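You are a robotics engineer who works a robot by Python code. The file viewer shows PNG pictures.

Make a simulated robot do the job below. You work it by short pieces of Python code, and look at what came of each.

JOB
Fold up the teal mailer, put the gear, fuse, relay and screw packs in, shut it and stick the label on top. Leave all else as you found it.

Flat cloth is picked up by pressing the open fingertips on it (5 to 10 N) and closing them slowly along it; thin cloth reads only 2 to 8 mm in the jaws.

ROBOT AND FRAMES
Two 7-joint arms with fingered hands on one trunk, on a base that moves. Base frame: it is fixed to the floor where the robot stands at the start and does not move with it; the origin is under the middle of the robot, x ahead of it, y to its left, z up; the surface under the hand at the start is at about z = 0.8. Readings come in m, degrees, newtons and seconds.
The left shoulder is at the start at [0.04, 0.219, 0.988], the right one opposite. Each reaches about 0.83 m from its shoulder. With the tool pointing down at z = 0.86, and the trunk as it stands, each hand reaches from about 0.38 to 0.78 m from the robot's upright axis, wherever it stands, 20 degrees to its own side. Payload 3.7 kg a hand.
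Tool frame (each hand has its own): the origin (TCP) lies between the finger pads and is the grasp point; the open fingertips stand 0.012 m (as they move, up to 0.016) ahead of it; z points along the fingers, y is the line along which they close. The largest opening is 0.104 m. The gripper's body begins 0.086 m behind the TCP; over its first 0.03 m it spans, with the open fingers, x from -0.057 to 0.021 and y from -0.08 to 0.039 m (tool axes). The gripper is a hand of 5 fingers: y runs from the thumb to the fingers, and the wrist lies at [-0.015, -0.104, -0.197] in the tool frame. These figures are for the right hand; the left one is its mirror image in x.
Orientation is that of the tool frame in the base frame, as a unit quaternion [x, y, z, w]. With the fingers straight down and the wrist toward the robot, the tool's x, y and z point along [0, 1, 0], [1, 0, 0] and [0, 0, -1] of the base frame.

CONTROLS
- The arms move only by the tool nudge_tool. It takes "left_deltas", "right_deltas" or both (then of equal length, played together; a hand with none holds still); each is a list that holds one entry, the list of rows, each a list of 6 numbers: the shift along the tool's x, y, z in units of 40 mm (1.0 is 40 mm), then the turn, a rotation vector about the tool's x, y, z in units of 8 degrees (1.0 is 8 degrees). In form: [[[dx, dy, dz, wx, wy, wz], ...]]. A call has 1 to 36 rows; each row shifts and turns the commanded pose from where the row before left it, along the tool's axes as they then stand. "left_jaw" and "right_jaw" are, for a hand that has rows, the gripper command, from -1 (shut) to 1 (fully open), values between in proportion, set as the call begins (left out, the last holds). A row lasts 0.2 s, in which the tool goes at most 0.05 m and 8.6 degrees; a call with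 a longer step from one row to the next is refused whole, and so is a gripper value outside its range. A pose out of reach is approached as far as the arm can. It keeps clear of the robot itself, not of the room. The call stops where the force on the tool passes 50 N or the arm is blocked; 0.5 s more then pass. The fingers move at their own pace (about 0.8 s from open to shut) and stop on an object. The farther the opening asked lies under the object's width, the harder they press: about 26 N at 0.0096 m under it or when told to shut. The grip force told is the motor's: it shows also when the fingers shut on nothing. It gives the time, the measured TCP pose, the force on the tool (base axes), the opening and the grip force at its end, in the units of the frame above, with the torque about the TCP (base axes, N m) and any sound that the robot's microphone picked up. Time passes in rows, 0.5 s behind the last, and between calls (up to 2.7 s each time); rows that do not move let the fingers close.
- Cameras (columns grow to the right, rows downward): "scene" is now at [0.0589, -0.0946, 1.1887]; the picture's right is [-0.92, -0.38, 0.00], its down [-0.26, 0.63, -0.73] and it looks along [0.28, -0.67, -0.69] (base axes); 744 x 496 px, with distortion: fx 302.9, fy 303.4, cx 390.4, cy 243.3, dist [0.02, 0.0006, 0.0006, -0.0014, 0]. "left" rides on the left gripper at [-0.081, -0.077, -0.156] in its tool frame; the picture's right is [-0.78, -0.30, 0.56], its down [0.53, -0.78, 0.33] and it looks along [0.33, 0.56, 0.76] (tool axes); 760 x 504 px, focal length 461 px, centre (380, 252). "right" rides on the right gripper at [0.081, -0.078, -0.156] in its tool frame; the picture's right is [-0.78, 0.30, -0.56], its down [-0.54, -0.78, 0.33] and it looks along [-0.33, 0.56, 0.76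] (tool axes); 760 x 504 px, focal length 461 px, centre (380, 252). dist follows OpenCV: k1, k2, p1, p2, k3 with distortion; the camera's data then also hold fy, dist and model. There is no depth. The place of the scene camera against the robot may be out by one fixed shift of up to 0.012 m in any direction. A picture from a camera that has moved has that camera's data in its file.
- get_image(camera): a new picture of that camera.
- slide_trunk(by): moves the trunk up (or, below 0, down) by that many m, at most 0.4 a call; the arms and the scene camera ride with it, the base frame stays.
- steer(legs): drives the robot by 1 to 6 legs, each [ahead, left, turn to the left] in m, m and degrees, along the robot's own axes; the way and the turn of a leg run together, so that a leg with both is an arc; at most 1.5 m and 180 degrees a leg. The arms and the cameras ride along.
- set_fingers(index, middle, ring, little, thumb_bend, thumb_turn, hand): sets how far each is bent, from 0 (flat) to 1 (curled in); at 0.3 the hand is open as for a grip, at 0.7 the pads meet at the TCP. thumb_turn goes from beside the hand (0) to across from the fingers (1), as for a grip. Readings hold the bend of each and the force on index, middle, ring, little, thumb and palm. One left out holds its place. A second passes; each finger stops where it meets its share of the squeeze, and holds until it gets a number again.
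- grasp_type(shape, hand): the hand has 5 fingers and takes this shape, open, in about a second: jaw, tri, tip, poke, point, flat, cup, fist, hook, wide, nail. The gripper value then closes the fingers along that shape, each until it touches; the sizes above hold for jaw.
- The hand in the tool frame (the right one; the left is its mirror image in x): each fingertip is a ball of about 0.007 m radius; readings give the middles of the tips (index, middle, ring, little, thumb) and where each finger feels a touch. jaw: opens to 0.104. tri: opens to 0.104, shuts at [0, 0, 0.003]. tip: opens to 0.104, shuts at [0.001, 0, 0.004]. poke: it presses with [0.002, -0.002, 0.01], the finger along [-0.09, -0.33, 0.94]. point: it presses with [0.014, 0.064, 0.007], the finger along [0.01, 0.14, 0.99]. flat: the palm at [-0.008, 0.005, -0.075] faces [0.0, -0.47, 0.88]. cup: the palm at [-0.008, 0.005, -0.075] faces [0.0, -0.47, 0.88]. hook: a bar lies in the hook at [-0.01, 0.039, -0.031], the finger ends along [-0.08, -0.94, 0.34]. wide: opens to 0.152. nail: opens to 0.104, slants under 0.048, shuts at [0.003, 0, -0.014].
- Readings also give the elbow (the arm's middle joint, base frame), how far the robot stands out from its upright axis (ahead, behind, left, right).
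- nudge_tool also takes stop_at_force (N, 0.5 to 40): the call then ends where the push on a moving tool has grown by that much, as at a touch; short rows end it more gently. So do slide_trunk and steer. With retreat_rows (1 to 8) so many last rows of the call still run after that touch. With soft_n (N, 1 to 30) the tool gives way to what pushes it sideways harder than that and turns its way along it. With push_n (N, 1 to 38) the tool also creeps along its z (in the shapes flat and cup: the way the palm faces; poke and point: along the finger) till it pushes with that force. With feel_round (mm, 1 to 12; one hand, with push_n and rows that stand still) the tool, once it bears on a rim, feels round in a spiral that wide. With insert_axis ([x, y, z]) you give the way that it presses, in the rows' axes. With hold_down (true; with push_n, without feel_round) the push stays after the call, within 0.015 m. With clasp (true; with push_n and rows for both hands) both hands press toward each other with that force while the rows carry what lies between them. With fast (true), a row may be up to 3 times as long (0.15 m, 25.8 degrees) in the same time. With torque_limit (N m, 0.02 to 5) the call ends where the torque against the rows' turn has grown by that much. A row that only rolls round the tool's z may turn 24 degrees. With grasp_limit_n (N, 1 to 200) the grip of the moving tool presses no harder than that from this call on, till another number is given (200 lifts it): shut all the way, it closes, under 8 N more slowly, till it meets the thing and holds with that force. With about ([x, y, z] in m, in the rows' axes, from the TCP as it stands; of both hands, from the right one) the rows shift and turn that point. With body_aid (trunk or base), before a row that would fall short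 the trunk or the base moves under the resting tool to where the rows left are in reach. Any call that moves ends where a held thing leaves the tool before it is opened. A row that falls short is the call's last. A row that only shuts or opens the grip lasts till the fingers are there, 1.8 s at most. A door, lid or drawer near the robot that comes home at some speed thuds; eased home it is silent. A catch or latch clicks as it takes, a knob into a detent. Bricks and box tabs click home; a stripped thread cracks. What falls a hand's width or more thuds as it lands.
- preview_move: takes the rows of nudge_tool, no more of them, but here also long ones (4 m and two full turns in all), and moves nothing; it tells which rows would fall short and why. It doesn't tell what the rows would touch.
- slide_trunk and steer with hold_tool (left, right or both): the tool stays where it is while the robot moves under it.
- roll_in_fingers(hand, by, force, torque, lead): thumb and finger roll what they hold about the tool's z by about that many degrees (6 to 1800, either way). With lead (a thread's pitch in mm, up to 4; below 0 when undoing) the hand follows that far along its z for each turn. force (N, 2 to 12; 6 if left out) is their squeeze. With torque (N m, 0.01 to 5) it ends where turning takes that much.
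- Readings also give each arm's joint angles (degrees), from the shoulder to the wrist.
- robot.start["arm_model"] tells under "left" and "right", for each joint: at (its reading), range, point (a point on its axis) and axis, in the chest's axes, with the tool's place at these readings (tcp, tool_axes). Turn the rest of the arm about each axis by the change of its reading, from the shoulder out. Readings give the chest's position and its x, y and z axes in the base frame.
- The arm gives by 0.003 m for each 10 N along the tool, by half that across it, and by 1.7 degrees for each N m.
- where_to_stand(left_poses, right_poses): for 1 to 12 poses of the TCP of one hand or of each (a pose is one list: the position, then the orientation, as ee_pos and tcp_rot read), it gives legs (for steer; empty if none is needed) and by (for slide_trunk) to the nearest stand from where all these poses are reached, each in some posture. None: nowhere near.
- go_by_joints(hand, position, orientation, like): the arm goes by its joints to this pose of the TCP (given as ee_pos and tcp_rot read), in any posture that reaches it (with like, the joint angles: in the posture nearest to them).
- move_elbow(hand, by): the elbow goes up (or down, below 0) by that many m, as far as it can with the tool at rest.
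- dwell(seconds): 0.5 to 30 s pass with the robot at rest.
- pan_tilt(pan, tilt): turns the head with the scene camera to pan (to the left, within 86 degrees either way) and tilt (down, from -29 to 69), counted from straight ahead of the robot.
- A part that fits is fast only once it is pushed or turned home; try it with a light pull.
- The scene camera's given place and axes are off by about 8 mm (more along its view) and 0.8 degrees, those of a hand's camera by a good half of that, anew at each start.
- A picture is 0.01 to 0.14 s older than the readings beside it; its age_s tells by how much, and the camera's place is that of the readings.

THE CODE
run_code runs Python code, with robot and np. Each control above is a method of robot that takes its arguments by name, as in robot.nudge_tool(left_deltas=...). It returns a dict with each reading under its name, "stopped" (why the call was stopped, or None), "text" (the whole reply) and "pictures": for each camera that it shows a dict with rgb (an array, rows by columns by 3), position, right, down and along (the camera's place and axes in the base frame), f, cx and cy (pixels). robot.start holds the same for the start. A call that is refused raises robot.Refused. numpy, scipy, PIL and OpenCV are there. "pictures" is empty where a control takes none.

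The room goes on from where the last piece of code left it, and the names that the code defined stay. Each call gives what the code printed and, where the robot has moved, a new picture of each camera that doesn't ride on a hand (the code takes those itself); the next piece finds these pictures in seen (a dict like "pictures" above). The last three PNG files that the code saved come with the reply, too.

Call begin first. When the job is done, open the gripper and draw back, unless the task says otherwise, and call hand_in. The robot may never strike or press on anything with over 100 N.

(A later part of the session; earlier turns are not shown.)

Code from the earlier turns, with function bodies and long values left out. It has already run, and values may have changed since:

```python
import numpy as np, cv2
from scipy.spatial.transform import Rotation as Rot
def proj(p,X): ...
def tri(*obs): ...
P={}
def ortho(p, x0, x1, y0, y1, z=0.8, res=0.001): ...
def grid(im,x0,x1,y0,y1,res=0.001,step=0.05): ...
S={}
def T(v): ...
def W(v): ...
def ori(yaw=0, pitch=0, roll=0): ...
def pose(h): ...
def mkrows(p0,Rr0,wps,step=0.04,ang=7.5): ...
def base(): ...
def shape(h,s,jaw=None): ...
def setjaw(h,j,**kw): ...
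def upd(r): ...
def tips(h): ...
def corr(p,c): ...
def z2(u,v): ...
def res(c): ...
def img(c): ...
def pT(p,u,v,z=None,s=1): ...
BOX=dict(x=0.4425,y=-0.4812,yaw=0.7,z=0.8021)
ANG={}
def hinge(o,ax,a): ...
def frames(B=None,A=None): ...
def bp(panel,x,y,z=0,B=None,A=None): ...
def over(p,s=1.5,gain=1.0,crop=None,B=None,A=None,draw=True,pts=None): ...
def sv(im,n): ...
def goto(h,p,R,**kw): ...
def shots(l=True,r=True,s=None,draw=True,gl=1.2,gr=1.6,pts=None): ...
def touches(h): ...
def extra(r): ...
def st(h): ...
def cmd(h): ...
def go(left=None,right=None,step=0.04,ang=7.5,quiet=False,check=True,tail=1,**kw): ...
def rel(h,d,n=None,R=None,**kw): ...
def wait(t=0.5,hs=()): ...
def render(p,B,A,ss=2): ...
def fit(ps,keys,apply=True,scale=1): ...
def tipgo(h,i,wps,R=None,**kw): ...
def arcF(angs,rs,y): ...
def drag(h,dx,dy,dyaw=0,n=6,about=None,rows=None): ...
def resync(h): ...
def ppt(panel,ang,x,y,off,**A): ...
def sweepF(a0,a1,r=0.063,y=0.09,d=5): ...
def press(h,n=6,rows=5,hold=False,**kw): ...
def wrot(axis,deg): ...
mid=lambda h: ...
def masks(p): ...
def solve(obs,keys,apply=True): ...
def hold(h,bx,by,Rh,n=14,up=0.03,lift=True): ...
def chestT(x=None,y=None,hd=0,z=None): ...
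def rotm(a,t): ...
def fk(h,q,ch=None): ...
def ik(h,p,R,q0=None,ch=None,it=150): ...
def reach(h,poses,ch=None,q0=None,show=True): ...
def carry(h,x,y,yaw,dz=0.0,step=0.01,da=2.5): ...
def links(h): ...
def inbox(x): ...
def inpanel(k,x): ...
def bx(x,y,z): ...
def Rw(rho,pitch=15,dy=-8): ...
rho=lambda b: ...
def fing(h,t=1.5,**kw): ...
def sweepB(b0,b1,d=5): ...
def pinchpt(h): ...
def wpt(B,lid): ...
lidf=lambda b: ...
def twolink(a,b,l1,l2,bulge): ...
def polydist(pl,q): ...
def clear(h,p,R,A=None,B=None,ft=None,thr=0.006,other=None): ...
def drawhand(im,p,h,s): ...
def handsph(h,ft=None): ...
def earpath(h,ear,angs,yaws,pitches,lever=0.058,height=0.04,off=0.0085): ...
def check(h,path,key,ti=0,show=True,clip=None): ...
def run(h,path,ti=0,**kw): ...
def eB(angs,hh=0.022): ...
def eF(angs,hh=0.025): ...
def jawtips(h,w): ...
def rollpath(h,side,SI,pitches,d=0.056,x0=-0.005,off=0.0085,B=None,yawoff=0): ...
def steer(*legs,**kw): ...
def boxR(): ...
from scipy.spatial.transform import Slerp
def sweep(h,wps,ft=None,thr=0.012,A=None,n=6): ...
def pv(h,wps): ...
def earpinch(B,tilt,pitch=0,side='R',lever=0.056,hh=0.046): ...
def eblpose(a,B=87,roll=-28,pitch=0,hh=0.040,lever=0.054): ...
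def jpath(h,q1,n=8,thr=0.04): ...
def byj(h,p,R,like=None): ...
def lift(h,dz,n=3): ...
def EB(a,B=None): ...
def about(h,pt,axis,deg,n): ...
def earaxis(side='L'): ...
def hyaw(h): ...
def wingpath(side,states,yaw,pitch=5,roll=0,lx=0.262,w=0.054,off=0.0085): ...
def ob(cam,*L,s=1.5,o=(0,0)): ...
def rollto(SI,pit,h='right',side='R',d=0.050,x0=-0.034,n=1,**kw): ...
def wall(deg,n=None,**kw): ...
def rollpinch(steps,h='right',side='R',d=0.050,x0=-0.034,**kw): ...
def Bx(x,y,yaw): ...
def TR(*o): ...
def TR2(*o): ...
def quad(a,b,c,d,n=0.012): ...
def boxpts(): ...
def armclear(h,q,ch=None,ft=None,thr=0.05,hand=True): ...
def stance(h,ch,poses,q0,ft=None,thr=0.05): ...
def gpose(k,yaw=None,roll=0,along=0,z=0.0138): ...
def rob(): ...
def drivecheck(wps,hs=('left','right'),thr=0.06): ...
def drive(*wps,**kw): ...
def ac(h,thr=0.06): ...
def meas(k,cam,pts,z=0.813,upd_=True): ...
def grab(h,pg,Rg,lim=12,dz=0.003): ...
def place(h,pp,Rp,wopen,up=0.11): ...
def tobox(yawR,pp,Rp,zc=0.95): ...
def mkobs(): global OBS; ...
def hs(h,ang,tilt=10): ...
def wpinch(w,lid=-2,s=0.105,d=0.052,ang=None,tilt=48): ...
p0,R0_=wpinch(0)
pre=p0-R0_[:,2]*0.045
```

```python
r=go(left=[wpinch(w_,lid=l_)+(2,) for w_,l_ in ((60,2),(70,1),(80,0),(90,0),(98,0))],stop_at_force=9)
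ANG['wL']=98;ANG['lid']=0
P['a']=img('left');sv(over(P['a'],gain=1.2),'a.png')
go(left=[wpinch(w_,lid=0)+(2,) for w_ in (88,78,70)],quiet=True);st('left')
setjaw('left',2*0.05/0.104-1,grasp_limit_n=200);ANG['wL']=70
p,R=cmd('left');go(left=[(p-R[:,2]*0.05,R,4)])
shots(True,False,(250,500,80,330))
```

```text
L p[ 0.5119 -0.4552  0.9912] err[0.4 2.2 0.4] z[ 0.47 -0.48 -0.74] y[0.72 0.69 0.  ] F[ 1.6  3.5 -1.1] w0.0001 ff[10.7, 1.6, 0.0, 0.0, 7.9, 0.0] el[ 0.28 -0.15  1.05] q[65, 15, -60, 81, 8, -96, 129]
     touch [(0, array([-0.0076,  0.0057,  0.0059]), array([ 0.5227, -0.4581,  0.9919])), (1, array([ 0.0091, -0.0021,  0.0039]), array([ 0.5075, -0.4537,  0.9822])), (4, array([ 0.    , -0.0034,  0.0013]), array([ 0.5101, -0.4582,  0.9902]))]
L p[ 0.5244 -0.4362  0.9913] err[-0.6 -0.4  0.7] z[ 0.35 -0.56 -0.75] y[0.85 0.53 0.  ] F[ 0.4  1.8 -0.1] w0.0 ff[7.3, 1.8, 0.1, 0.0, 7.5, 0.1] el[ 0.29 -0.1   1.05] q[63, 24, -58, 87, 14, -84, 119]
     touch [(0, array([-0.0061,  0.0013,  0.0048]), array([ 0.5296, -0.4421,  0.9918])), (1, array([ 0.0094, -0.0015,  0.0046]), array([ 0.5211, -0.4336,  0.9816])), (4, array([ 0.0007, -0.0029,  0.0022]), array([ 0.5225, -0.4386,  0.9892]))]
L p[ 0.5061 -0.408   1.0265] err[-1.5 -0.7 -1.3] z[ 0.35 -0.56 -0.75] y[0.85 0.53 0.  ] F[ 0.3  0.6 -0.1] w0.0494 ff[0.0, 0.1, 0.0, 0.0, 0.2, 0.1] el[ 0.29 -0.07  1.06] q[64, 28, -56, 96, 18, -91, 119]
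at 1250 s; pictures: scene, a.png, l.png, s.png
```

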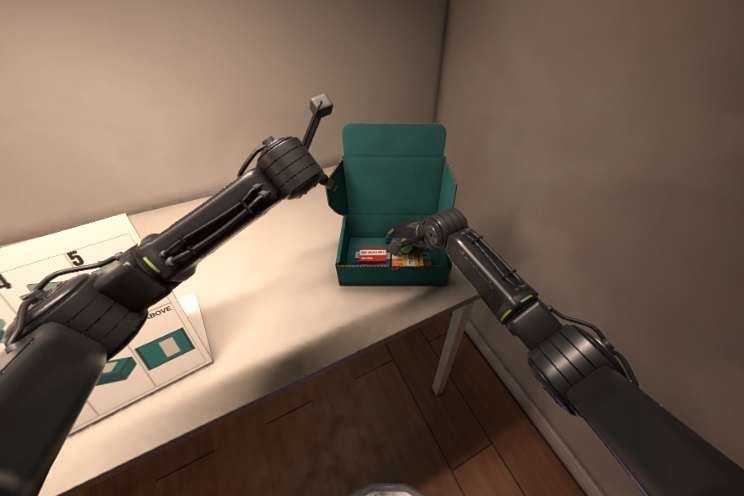

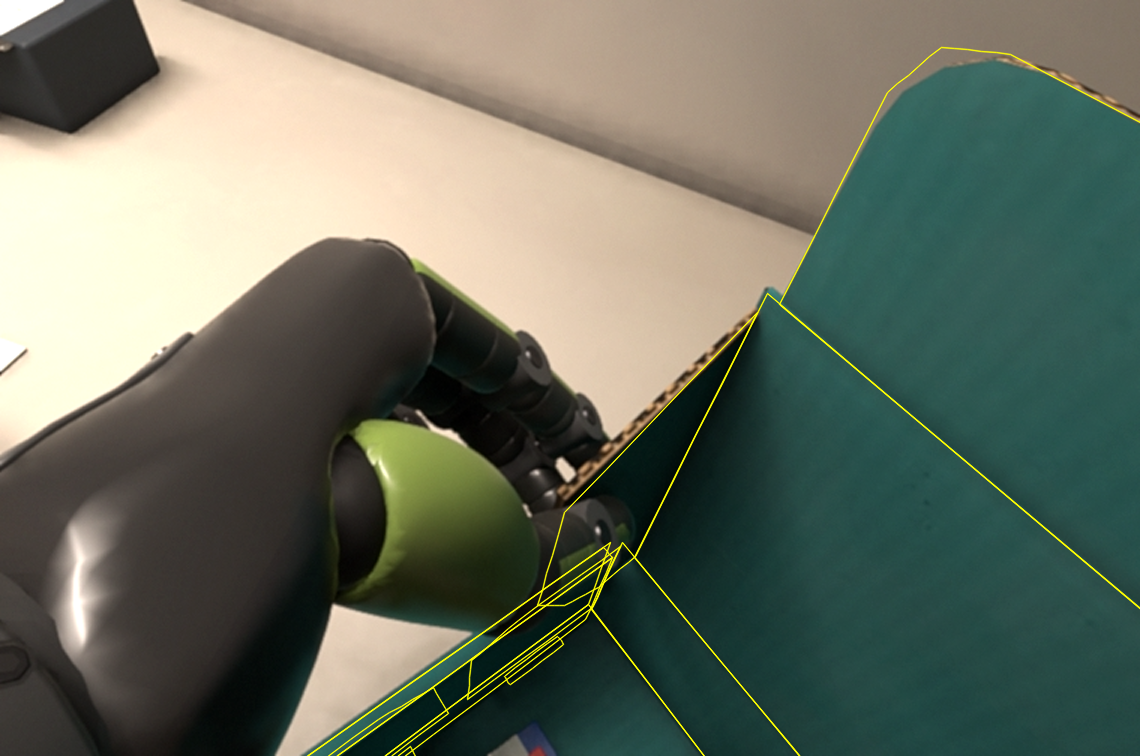

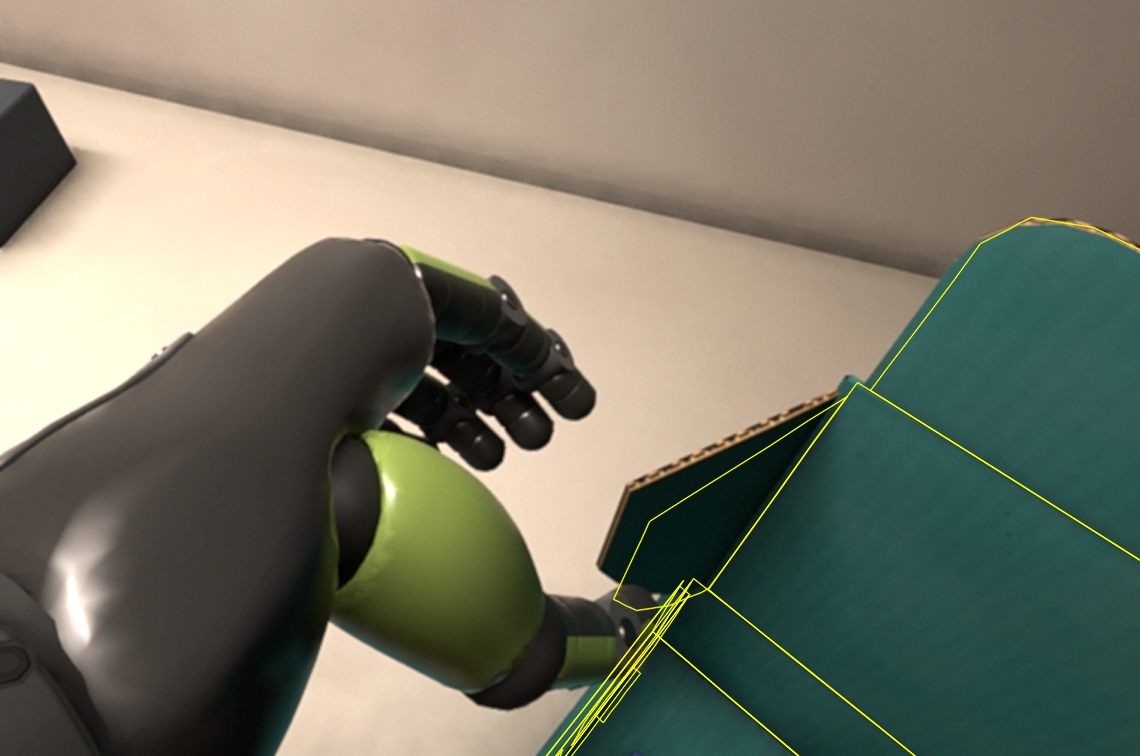

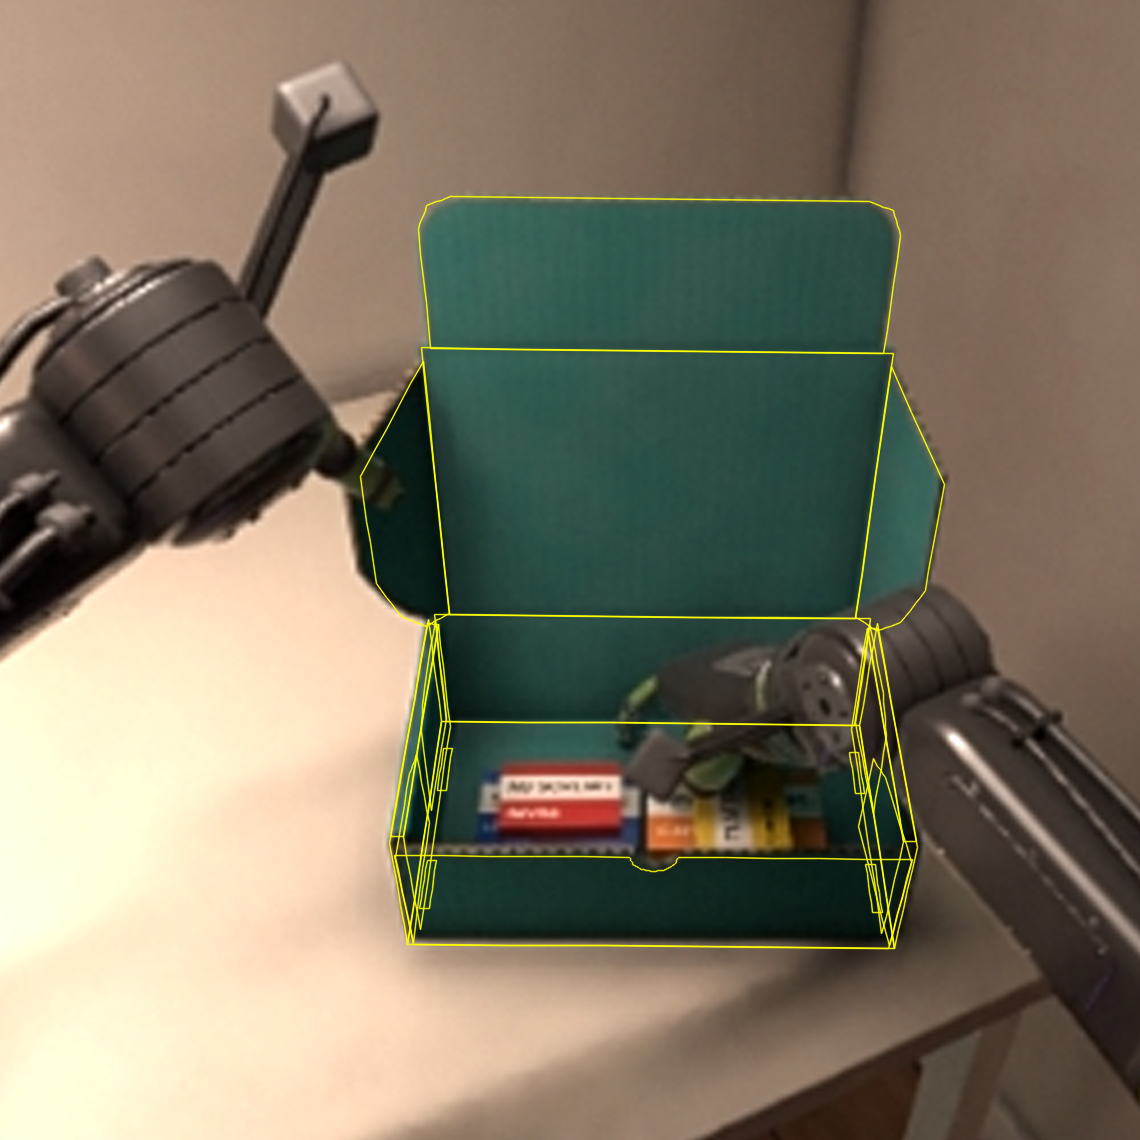

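```python
solve(ob('l',(627,488,'wL',0.288,0.1825),(599,566,'wL',0.228,0.1825),(850,376,'lid',0.32,0.1135)),['wL','lid'])
lift('right',0.10,4)
w=[(bx(-0.12,-0.12,0.16),ori(BOX['yaw']+30,10)),(bx(-0.12,-0.24,0.17),ori(BOX['yaw']+35,15))]
print(pv('right',w),sweep('right',w,thr=0.02));go(right=w);ac('right',0.1)
def tpinch(a,lid=1,d=0.056,y=0.02,pt=None):
    R=ori(BOX['yaw'],12+0.64*a if pt is None else pt);return ppt('tuck',a,0.32+d,y,0,lid=lid)-R@[0,0,0.003],R
p0,R0_=tpinch(2,lid=ANG['lid']);pre=p0-R0_[:,2]*0.05
p,R=cmd('left');Rm=Slerp([0,1],Rot.from_matrix([R,R0_]))(0.4).as_matrix()
w=[(bx(0.02,0.17,0.33),Rm),(pre,R0_)]
print(pv('left',w+[(p0,R0_)]),sweep('left',w+[(p0,R0_)],thr=0.015))
q=stance('left',chestT(),w,S['left_joint angles'],thr=0.07)
for a in (2,30,60,100):
    p,R=tpinch(a);q=stance('left',chestT(),[(p,R)],q,jawtips('left',0.003),thr=0.0);print('     ',clear('left',p,R,{'tuck':a,'lid':1},ft=jawtips('left',0.003),thr=0.012))
```

```text
{'wL': 59.2, 'lid': 0.1} res [ 1.1 -1.1 -1.2  1.2  4.1  4.2]
R p[ 0.4261 -0.5671  0.8928] z[ 0.04  0.   -1.  ] y[1.   0.04 0.04] F[ 0.5  1.  -0.2] w0.0 ff[0.0, 0.0, 0.0, 0.0, 0.1, 0.1] el[ 0.03 -0.61  1.01] q[56, 7, -40, 67, 34, -70, 6]
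every row is in reach {}
R p[ 0.2171 -0.6994  0.9707] err[-0.6  1.3 -1.4] z[ 0.25  0.04 -0.97] y[0.95 0.15 0.26] F[-0.3  1.1  0.2] w0.0 ff[0.1, 0.1, 0.0, 0.0, 0.1, 0.1] el[-0.19 -0.73  0.99] q[29, 46, -13, 111, 64, -70, -6]
   arm right {}
every row is in reach {}
  err0.000 [ 80  31 -55  90  34 -89  85] sh [-0.01 -0.08  1.17] el [ 0.31 -0.06  1.14] wr [ 0.37 -0.31  1.28] {}
  err0.000 [ 96   1 -66  45  43 -73  42] sh [-0.01 -0.08  1.17] el [ 0.27 -0.23  1.21] wr [ 0.39 -0.48  1.32] {'hand/box': 33}
  err0.000 [ 91   2 -67  47  40 -69  44] sh [-0.01 -0.08  1.17] el [ 0.28 -0.23  1.19] wr [ 0.4  -0.48  1.27] {'hand/box': -4}
      {'f2/tuck': 1, 'th/tuck': 1, 'f0/tuck': 1, 'f3/tuck': 0, 'f1/tuck': 1}
  err0.000 [ 83  14 -74  77  20 -70  66] sh [-0.01 -0.08  1.17] el [ 0.3  -0.16  1.14] wr [ 0.33 -0.45  1.21] {}
      {'f2/tuck': 1, 'th/tuck': 1, 'f0/tuck': 1, 'f3/tuck': 3, 'f1/tuck': 1}
  err0.000 [ 75  18 -80  90 -10 -70  84] sh [-0.01 -0.08  1.17] el [ 0.3  -0.14  1.1 ] wr [ 0.29 -0.43  1.12] {}
      {'f2/tuck': 2, 'th/tuck': 1, 'f0/tuck': 0, 'f3/tuck': 5, 'f1/tuck': 0}
  err0.000 [ 64  16 -89  81 -52 -73 109] sh [-0.01 -0.08  1.17] el [ 0.28 -0.14  1.04] wr [ 0.28 -0.43  0.98] {}
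      {'f2/tuck': 2, 'th/tuck': 1, 'f0/tuck': -1, 'f3/tuck': 8, 'f1/tuck': -1}
at 1255 s; pictures: scene
```

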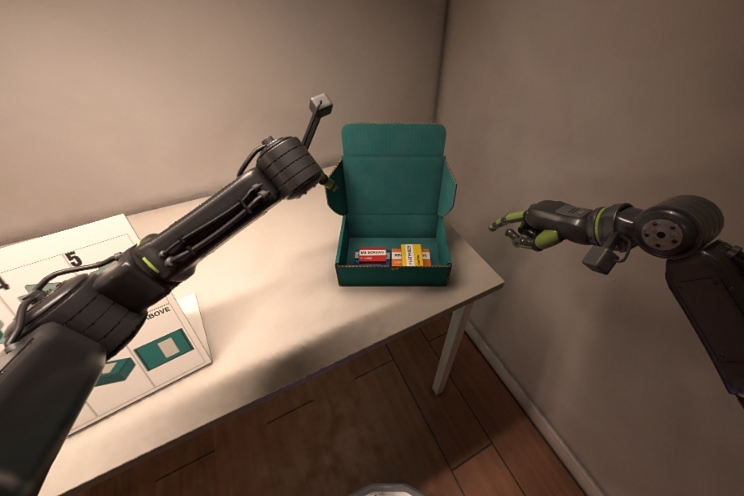

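```python
go(left=w);go(left=[(p0,R0_,5)],stop_at_force=3)
setjaw('left',-1,grasp_limit_n=18);wait(0.5,['left'])
r=go(left=[tpinch(a,lid=l_)+(2,) for a,l_ in ((6,1),(13,2),(21,2),(29,2),(37,2),(45,2))],stop_at_force=14)
ANG['tuck']=45;ANG['lid']=2
shots(True,True,(250,500,80,330))
```

```text
L p[ 0.5131 -0.5578  1.1485] err[-0.4 -2.8  1.1] z[ 0.21 -0.1  -0.97] y[ 0.88 -0.42  0.23] F[0.2 0.3 0.3] w0.0494 ff[0.1, 0.0, 0.0, 0.1, 0.0, 0.0] el[ 0.27 -0.22  1.21] q[95, 1, -64, 47, 41, -74, 42]
L p[ 0.5225 -0.5617  1.0974] err[-1.4 -1.7 -1.3] z[ 0.21 -0.1  -0.97] y[ 0.88 -0.42  0.23] F[-0.3  0.4  0.2] w0.0494 ff[0.1, 0.1, 0.0, 0.0, 0.0, 0.0] el[ 0.27 -0.23  1.18] q[90, 2, -65, 47, 38, -70, 44]
L p[ 0.5222 -0.5614  1.097 ] err[-1.7 -1.4 -1.7] z[ 0.21 -0.09 -0.97] y[ 0.88 -0.42  0.23] F[ 0.4  0.5 -0.6] w0.0 ff[8.2, 4.6, 2.7, 0.6, 16.1, 0.0] el[ 0.27 -0.23  1.18] q[90, 2, -65, 47, 38, -70, 44]
     touch [(0, array([-0.0073,  0.001 ,  0.002 ]), array([ 0.5203, -0.5686,  1.0952])), (1, array([ 0.0104, -0.0009,  0.002 ]), array([ 0.5263, -0.5519,  1.0949])), (2, array([ 0.0267, -0.0014, -0.0013]), array([ 0.5323, -0.5367,  1.0981])), (3, array([ 0.041 ,  0.    , -0.0135]), array([ 0.5371, -0.5232,  1.1104])), (4, array([-0.0006, -0.0027,  0.0042]), array([ 0.5204, -0.5612,  1.0923]))]
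L p[ 0.4771 -0.5416  1.0895] err[-5.2 -1.6  7. ] z[ 0.59 -0.29 -0.75] y[ 0.67 -0.34  0.66] F[-0.9 -1.5 11.3] w0.0007 ff[10.2, 6.8, 3.9, 0.8, 19.9, 0.0] el[ 0.3  -0.15  1.12] q[79, 17, -75, 88, 6, -71, 74]
     touch [(0, array([-0.0084,  0.0038,  0.0021]), array([ 0.4772, -0.551 ,  1.0904])), (1, array([ 0.0107, -0.0001,  0.002 ]), array([ 0.4829, -0.5325,  1.088 ])), (2, array([ 0.0272, -0.0014, -0.0005]), array([ 0.4879, -0.5166,  1.0891])), (3, array([ 0.0407,  0.0029, -0.0143]), array([ 0.4886, -0.5019,  1.1023])), (4, array([-0.0008, -0.0013,  0.004 ]), array([ 0.4782, -0.543 ,  1.0856]))]
at 1267 s; pictures: scene, l.png, r.png, s.png
```

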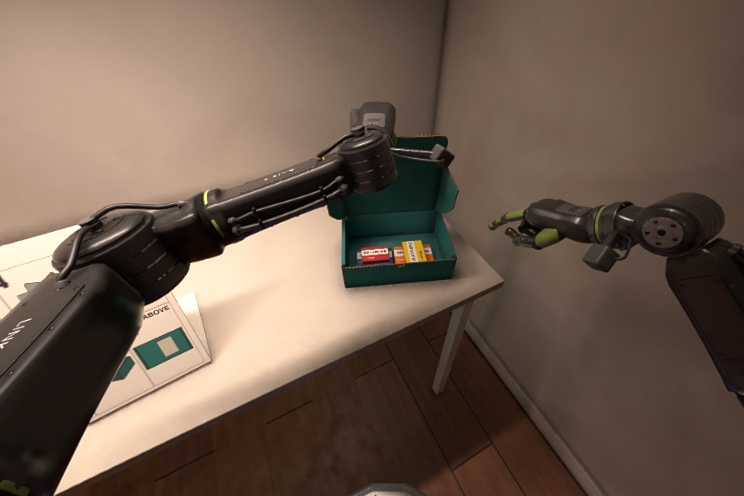

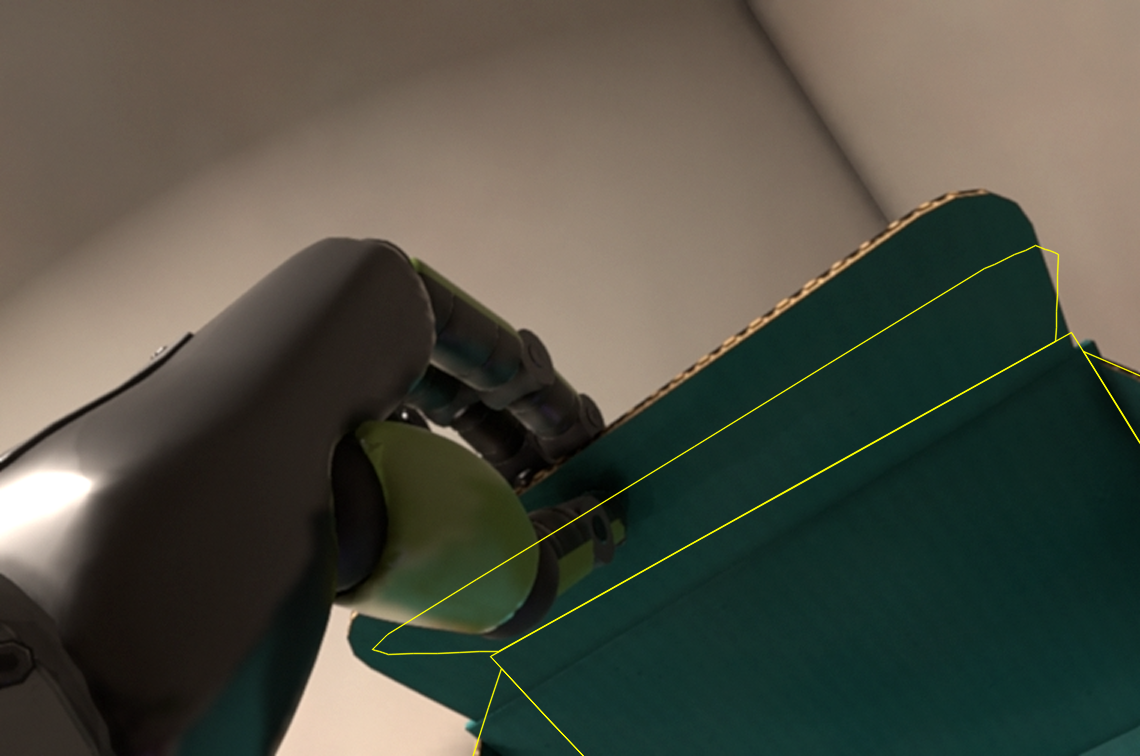

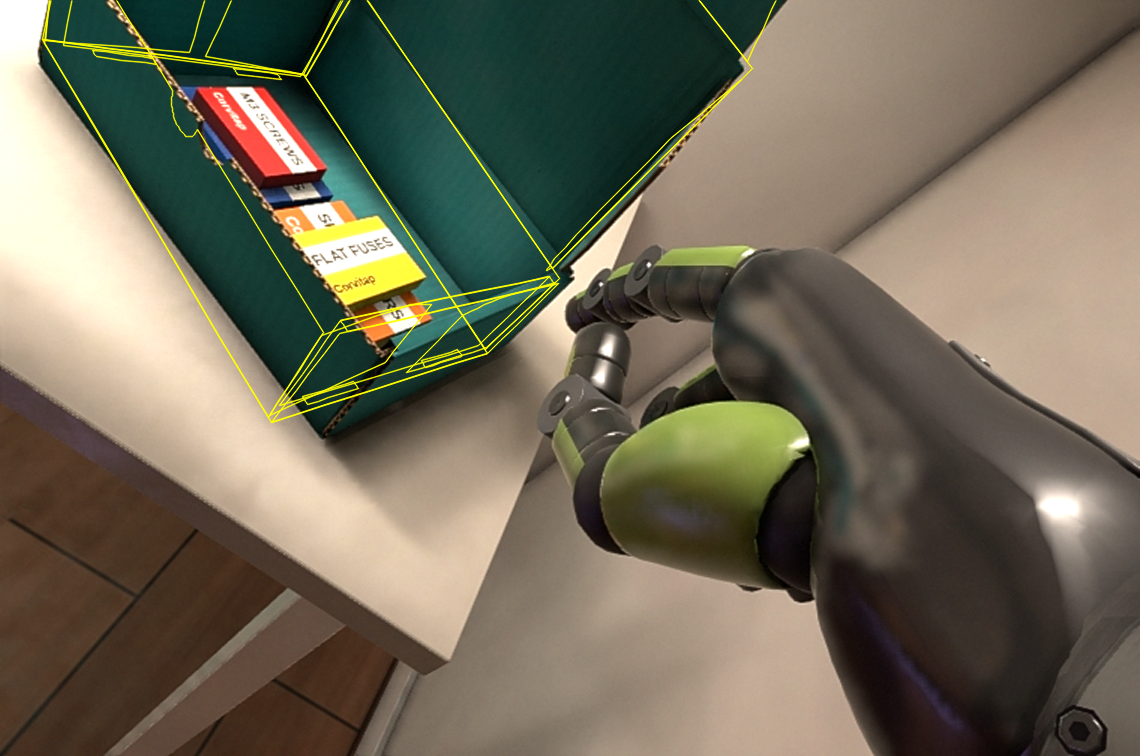

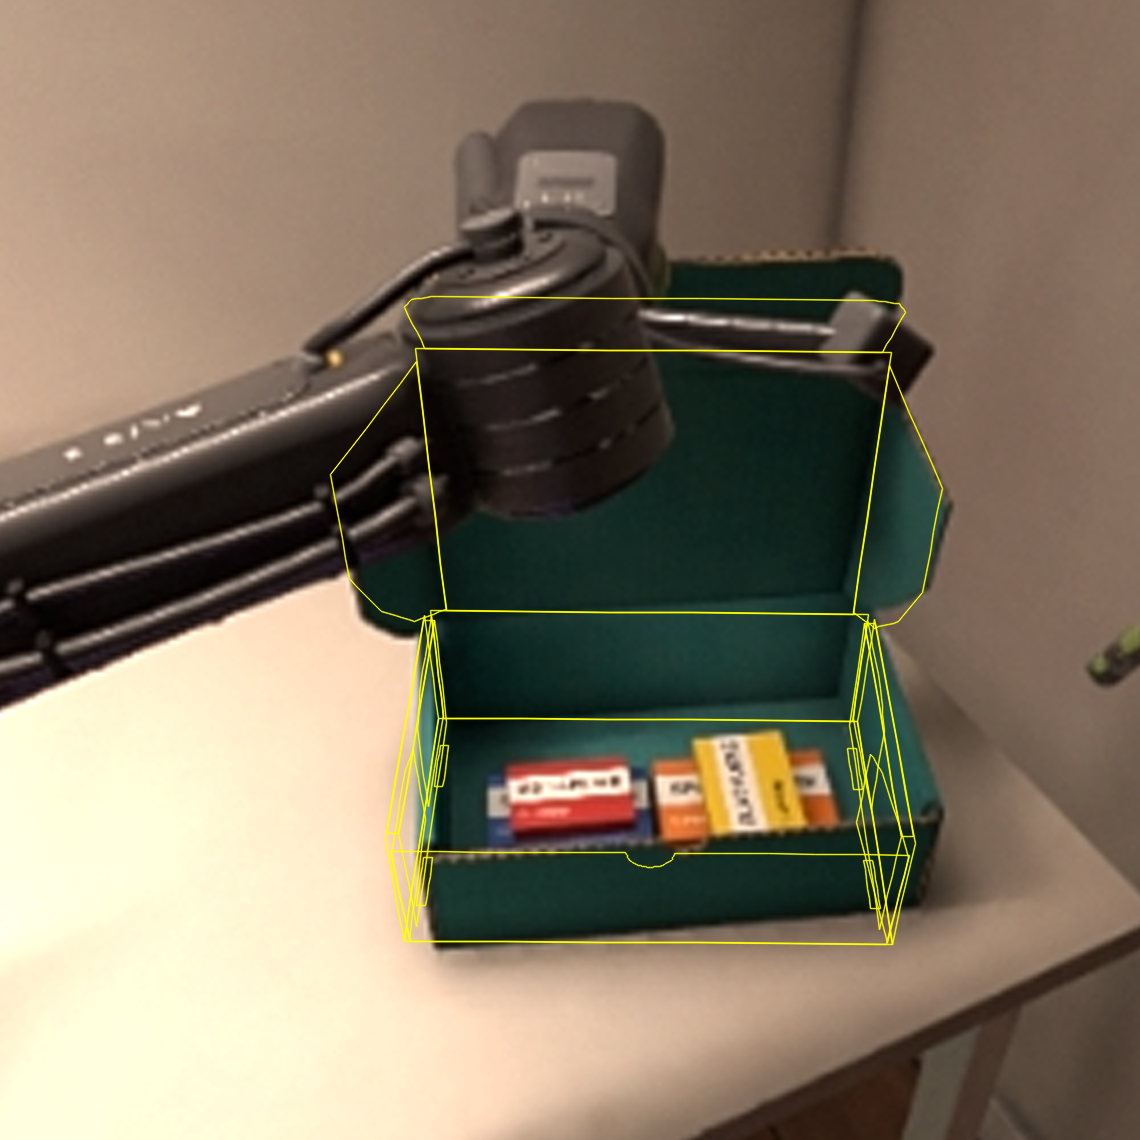

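```python
s_=1140/250
o=ob('r',(325,436,'base',-0.082,-0.125),(42,66,'base',-0.082,0.125),(740,64,'lid',0.32,-0.1135))+ob('s',(436,948,'base',-0.082,0.125),(922,903,'base',-0.082,-0.125),s=s_,o=(250,80))+ob('l',(1088,341,'lid',0.32,-0.1135),(468,722,'lid',0.32,0.1135),(960,192,'tuck',0.393,-0.093))
solve(o,['x','y','yaw','lid','tuck'])
p,R=pose('left');M=frames()['tuck'];print(M[:3,:3].T@(p+R@[0,0,0.003]-M[:3,3]))
sv(over(P['l'],gain=1.3),'l.png');sv(over(P['r'],gain=1.3),'r.png')
```

```text
{'x': 0.4318, 'y': -0.548, 'yaw': -19.1, 'lid': 11.2, 'tuck': 16.3} res [ 0.2  2.4 -0.5 -0.8  4.2  4.5  1.   1.  -0.2  1.6  1.4 -0.   4.9  1.6
 -3.2  5.4]
[ 0.3731  0.0207 -0.0012]
at 1267 s; pictures: l.png, r.png
```

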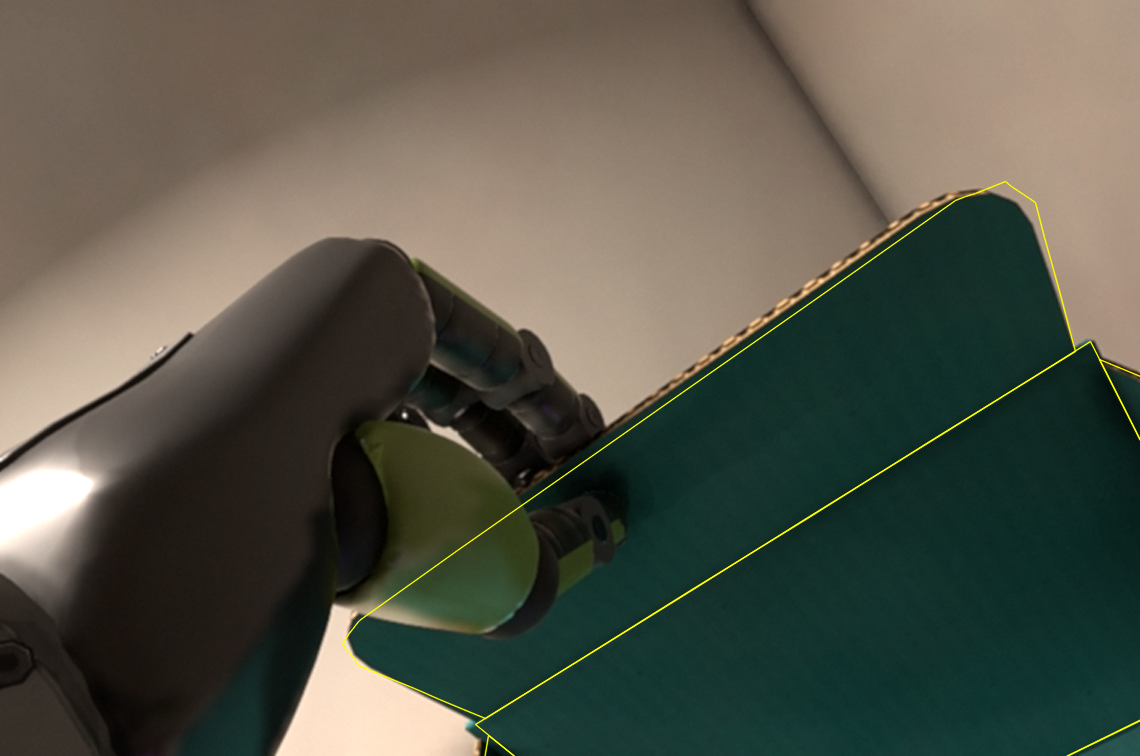

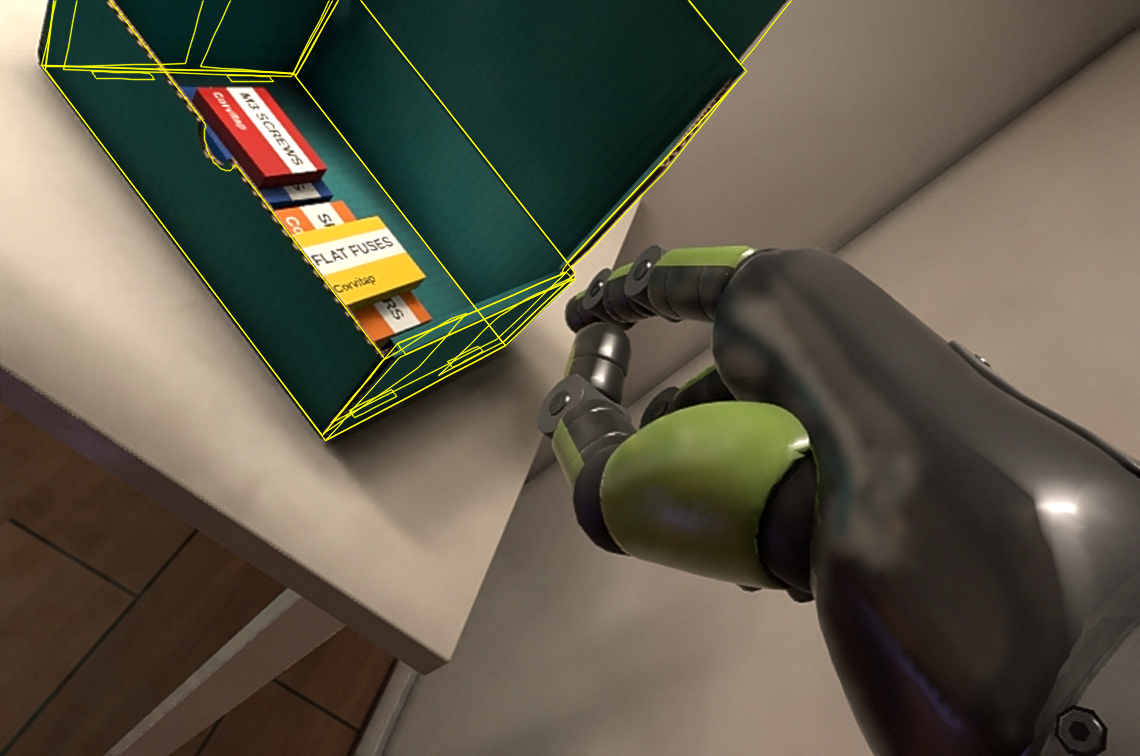

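```python
print(inbox(cmd('left')[0]),inbox(tpinch(50,lid=2,d=0.053,pt=40)[0]))
for a,l_,pt in ((50,1,42),(58,1,46),(66,1,50)):
    r=go(left=[tpinch(a,lid=l_,d=0.053,pt=pt)+(3,)],stop_at_force=8,quiet=True)
    print(a,np.round(boxR().T@T(S['left_wrist_force']),1),np.round(pose('left')[0]-tpinch(a,lid=l_,d=0.053,pt=pt)[0],4))
    if r['stopped']: break
ANG['tuck']=a;ANG['lid']=1
shots(True,True,None)
```

```text
[0.0451 0.0242 0.2804] [0.047  0.02   0.2749]
50 [-1.4  3.  11.3] [-0.0022  0.0002  0.0063]
58 [-0.9  2.   8.2] [-0.0027 -0.0006  0.0059]
66 [-0.5  1.9  7.6] [-0.0019  0.      0.003 ]
at 1270 s; pictures: scene, l.png, r.png
```

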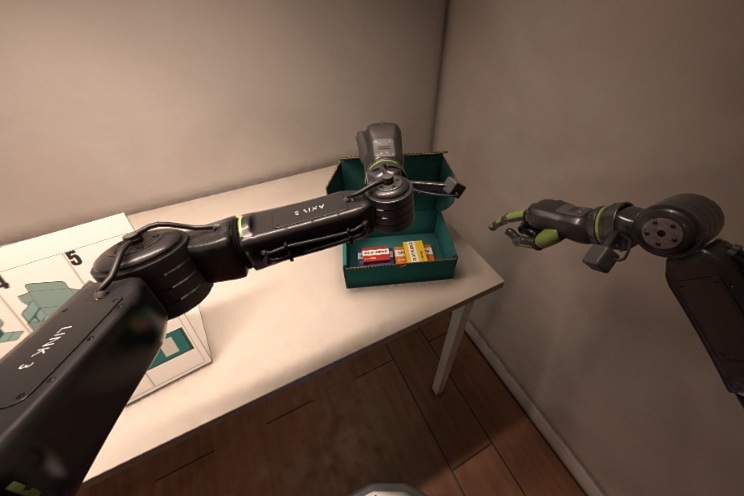

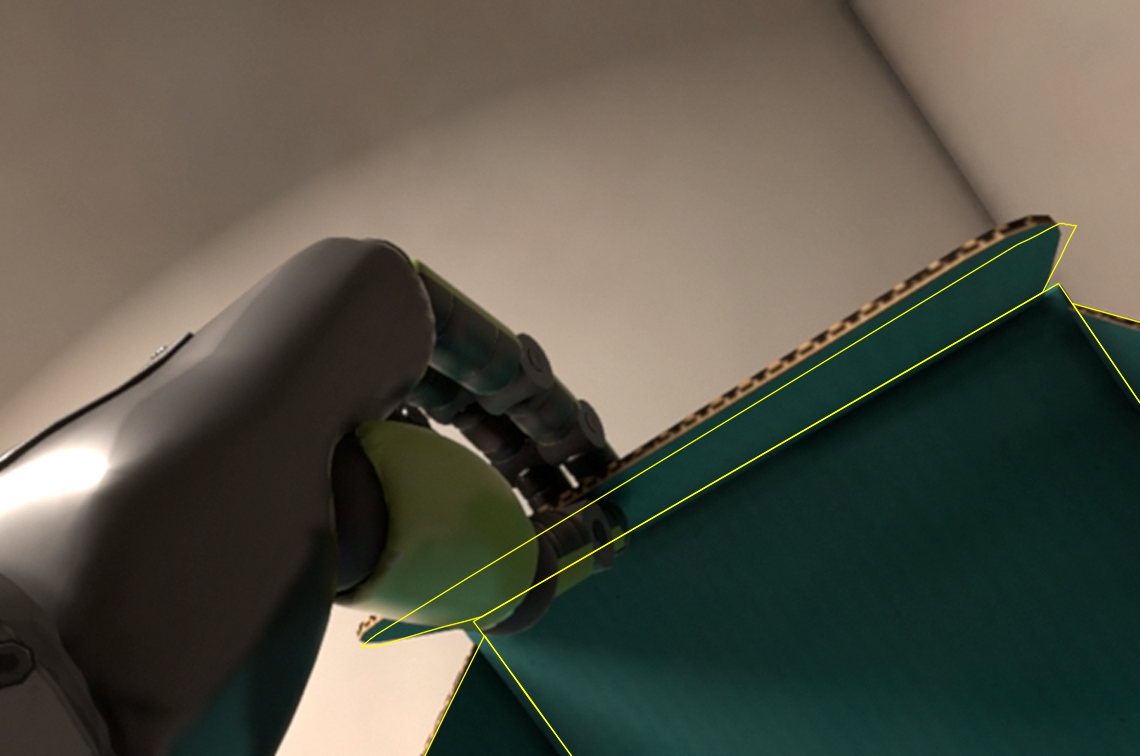

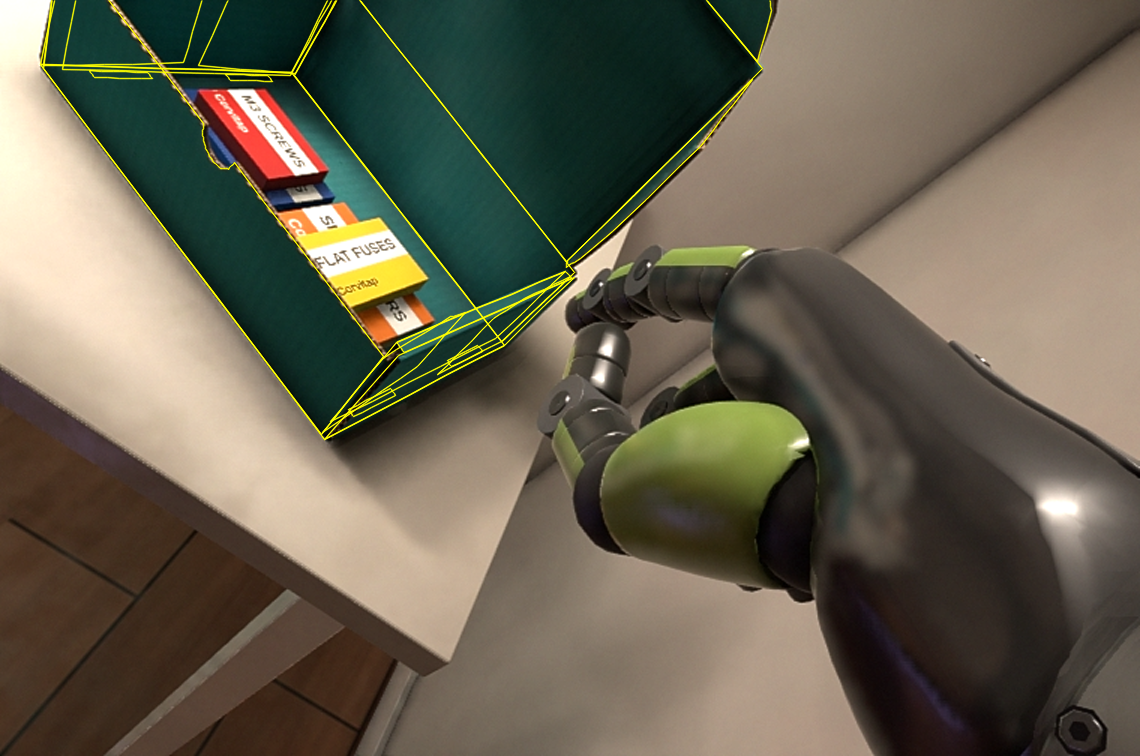

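```python
for a,l_,pt in ((76,1,56),(87,1,63),(98,1,70)):
    r=go(left=[tpinch(a,lid=l_,d=0.053,pt=pt)+(3,)],stop_at_force=8,quiet=True)
    print(a,np.round(boxR().T@T(S['left_wrist_force']),1),np.round(pose('left')[0]-tpinch(a,lid=l_,d=0.053,pt=pt)[0],4))
    if r['stopped']: break
ANG['tuck']=a;P['a']=img('left');sv(over(P['a'],gain=1.2),'a.png')
for a,l_,pt in ((85,2,64),(72,3,57),(62,3,52)):
    r=go(left=[tpinch(a,lid=l_,d=0.053,pt=pt)+(3,)],quiet=True)
    print(a,np.round(boxR().T@T(S['left_wrist_force']),1))
setjaw('left',2*0.05/0.104-1,grasp_limit_n=200);ANG['tuck']=62;ANG['lid']=3
p,R=cmd('left');go(left=[(p-R[:,2]*0.06,R,4)])
shots(True,True,None)
```

```text
76 [-1.3  1.1  7.2] [-0.0014 -0.0007  0.0041]
87 [0.  1.5 6. ] [-0.0018 -0.0002  0.0045]
98 [-0.4  1.1  6.2] [-0.0023 -0.0003  0.0042]
85 [-1.1  0.2  3.9]
72 [0.  0.1 3.4]
62 [ 1.2 -0.1  1.2]
L p[ 0.4286 -0.5269  1.1038] err[-0.1 -1.1  0.1] z[ 0.74 -0.26 -0.62] y[ 0.58 -0.21  0.79] F[ 0.1  0.1 -1. ] w0.0491 ff[0.1, 0.0, 0.0, 0.1, 0.0, 0.0] el[ 0.29 -0.16  1.1 ] q[76, 15, -79, 98, -11, -88, 81]
at 1279 s; pictures: scene, a.png, l.png, r.png
```

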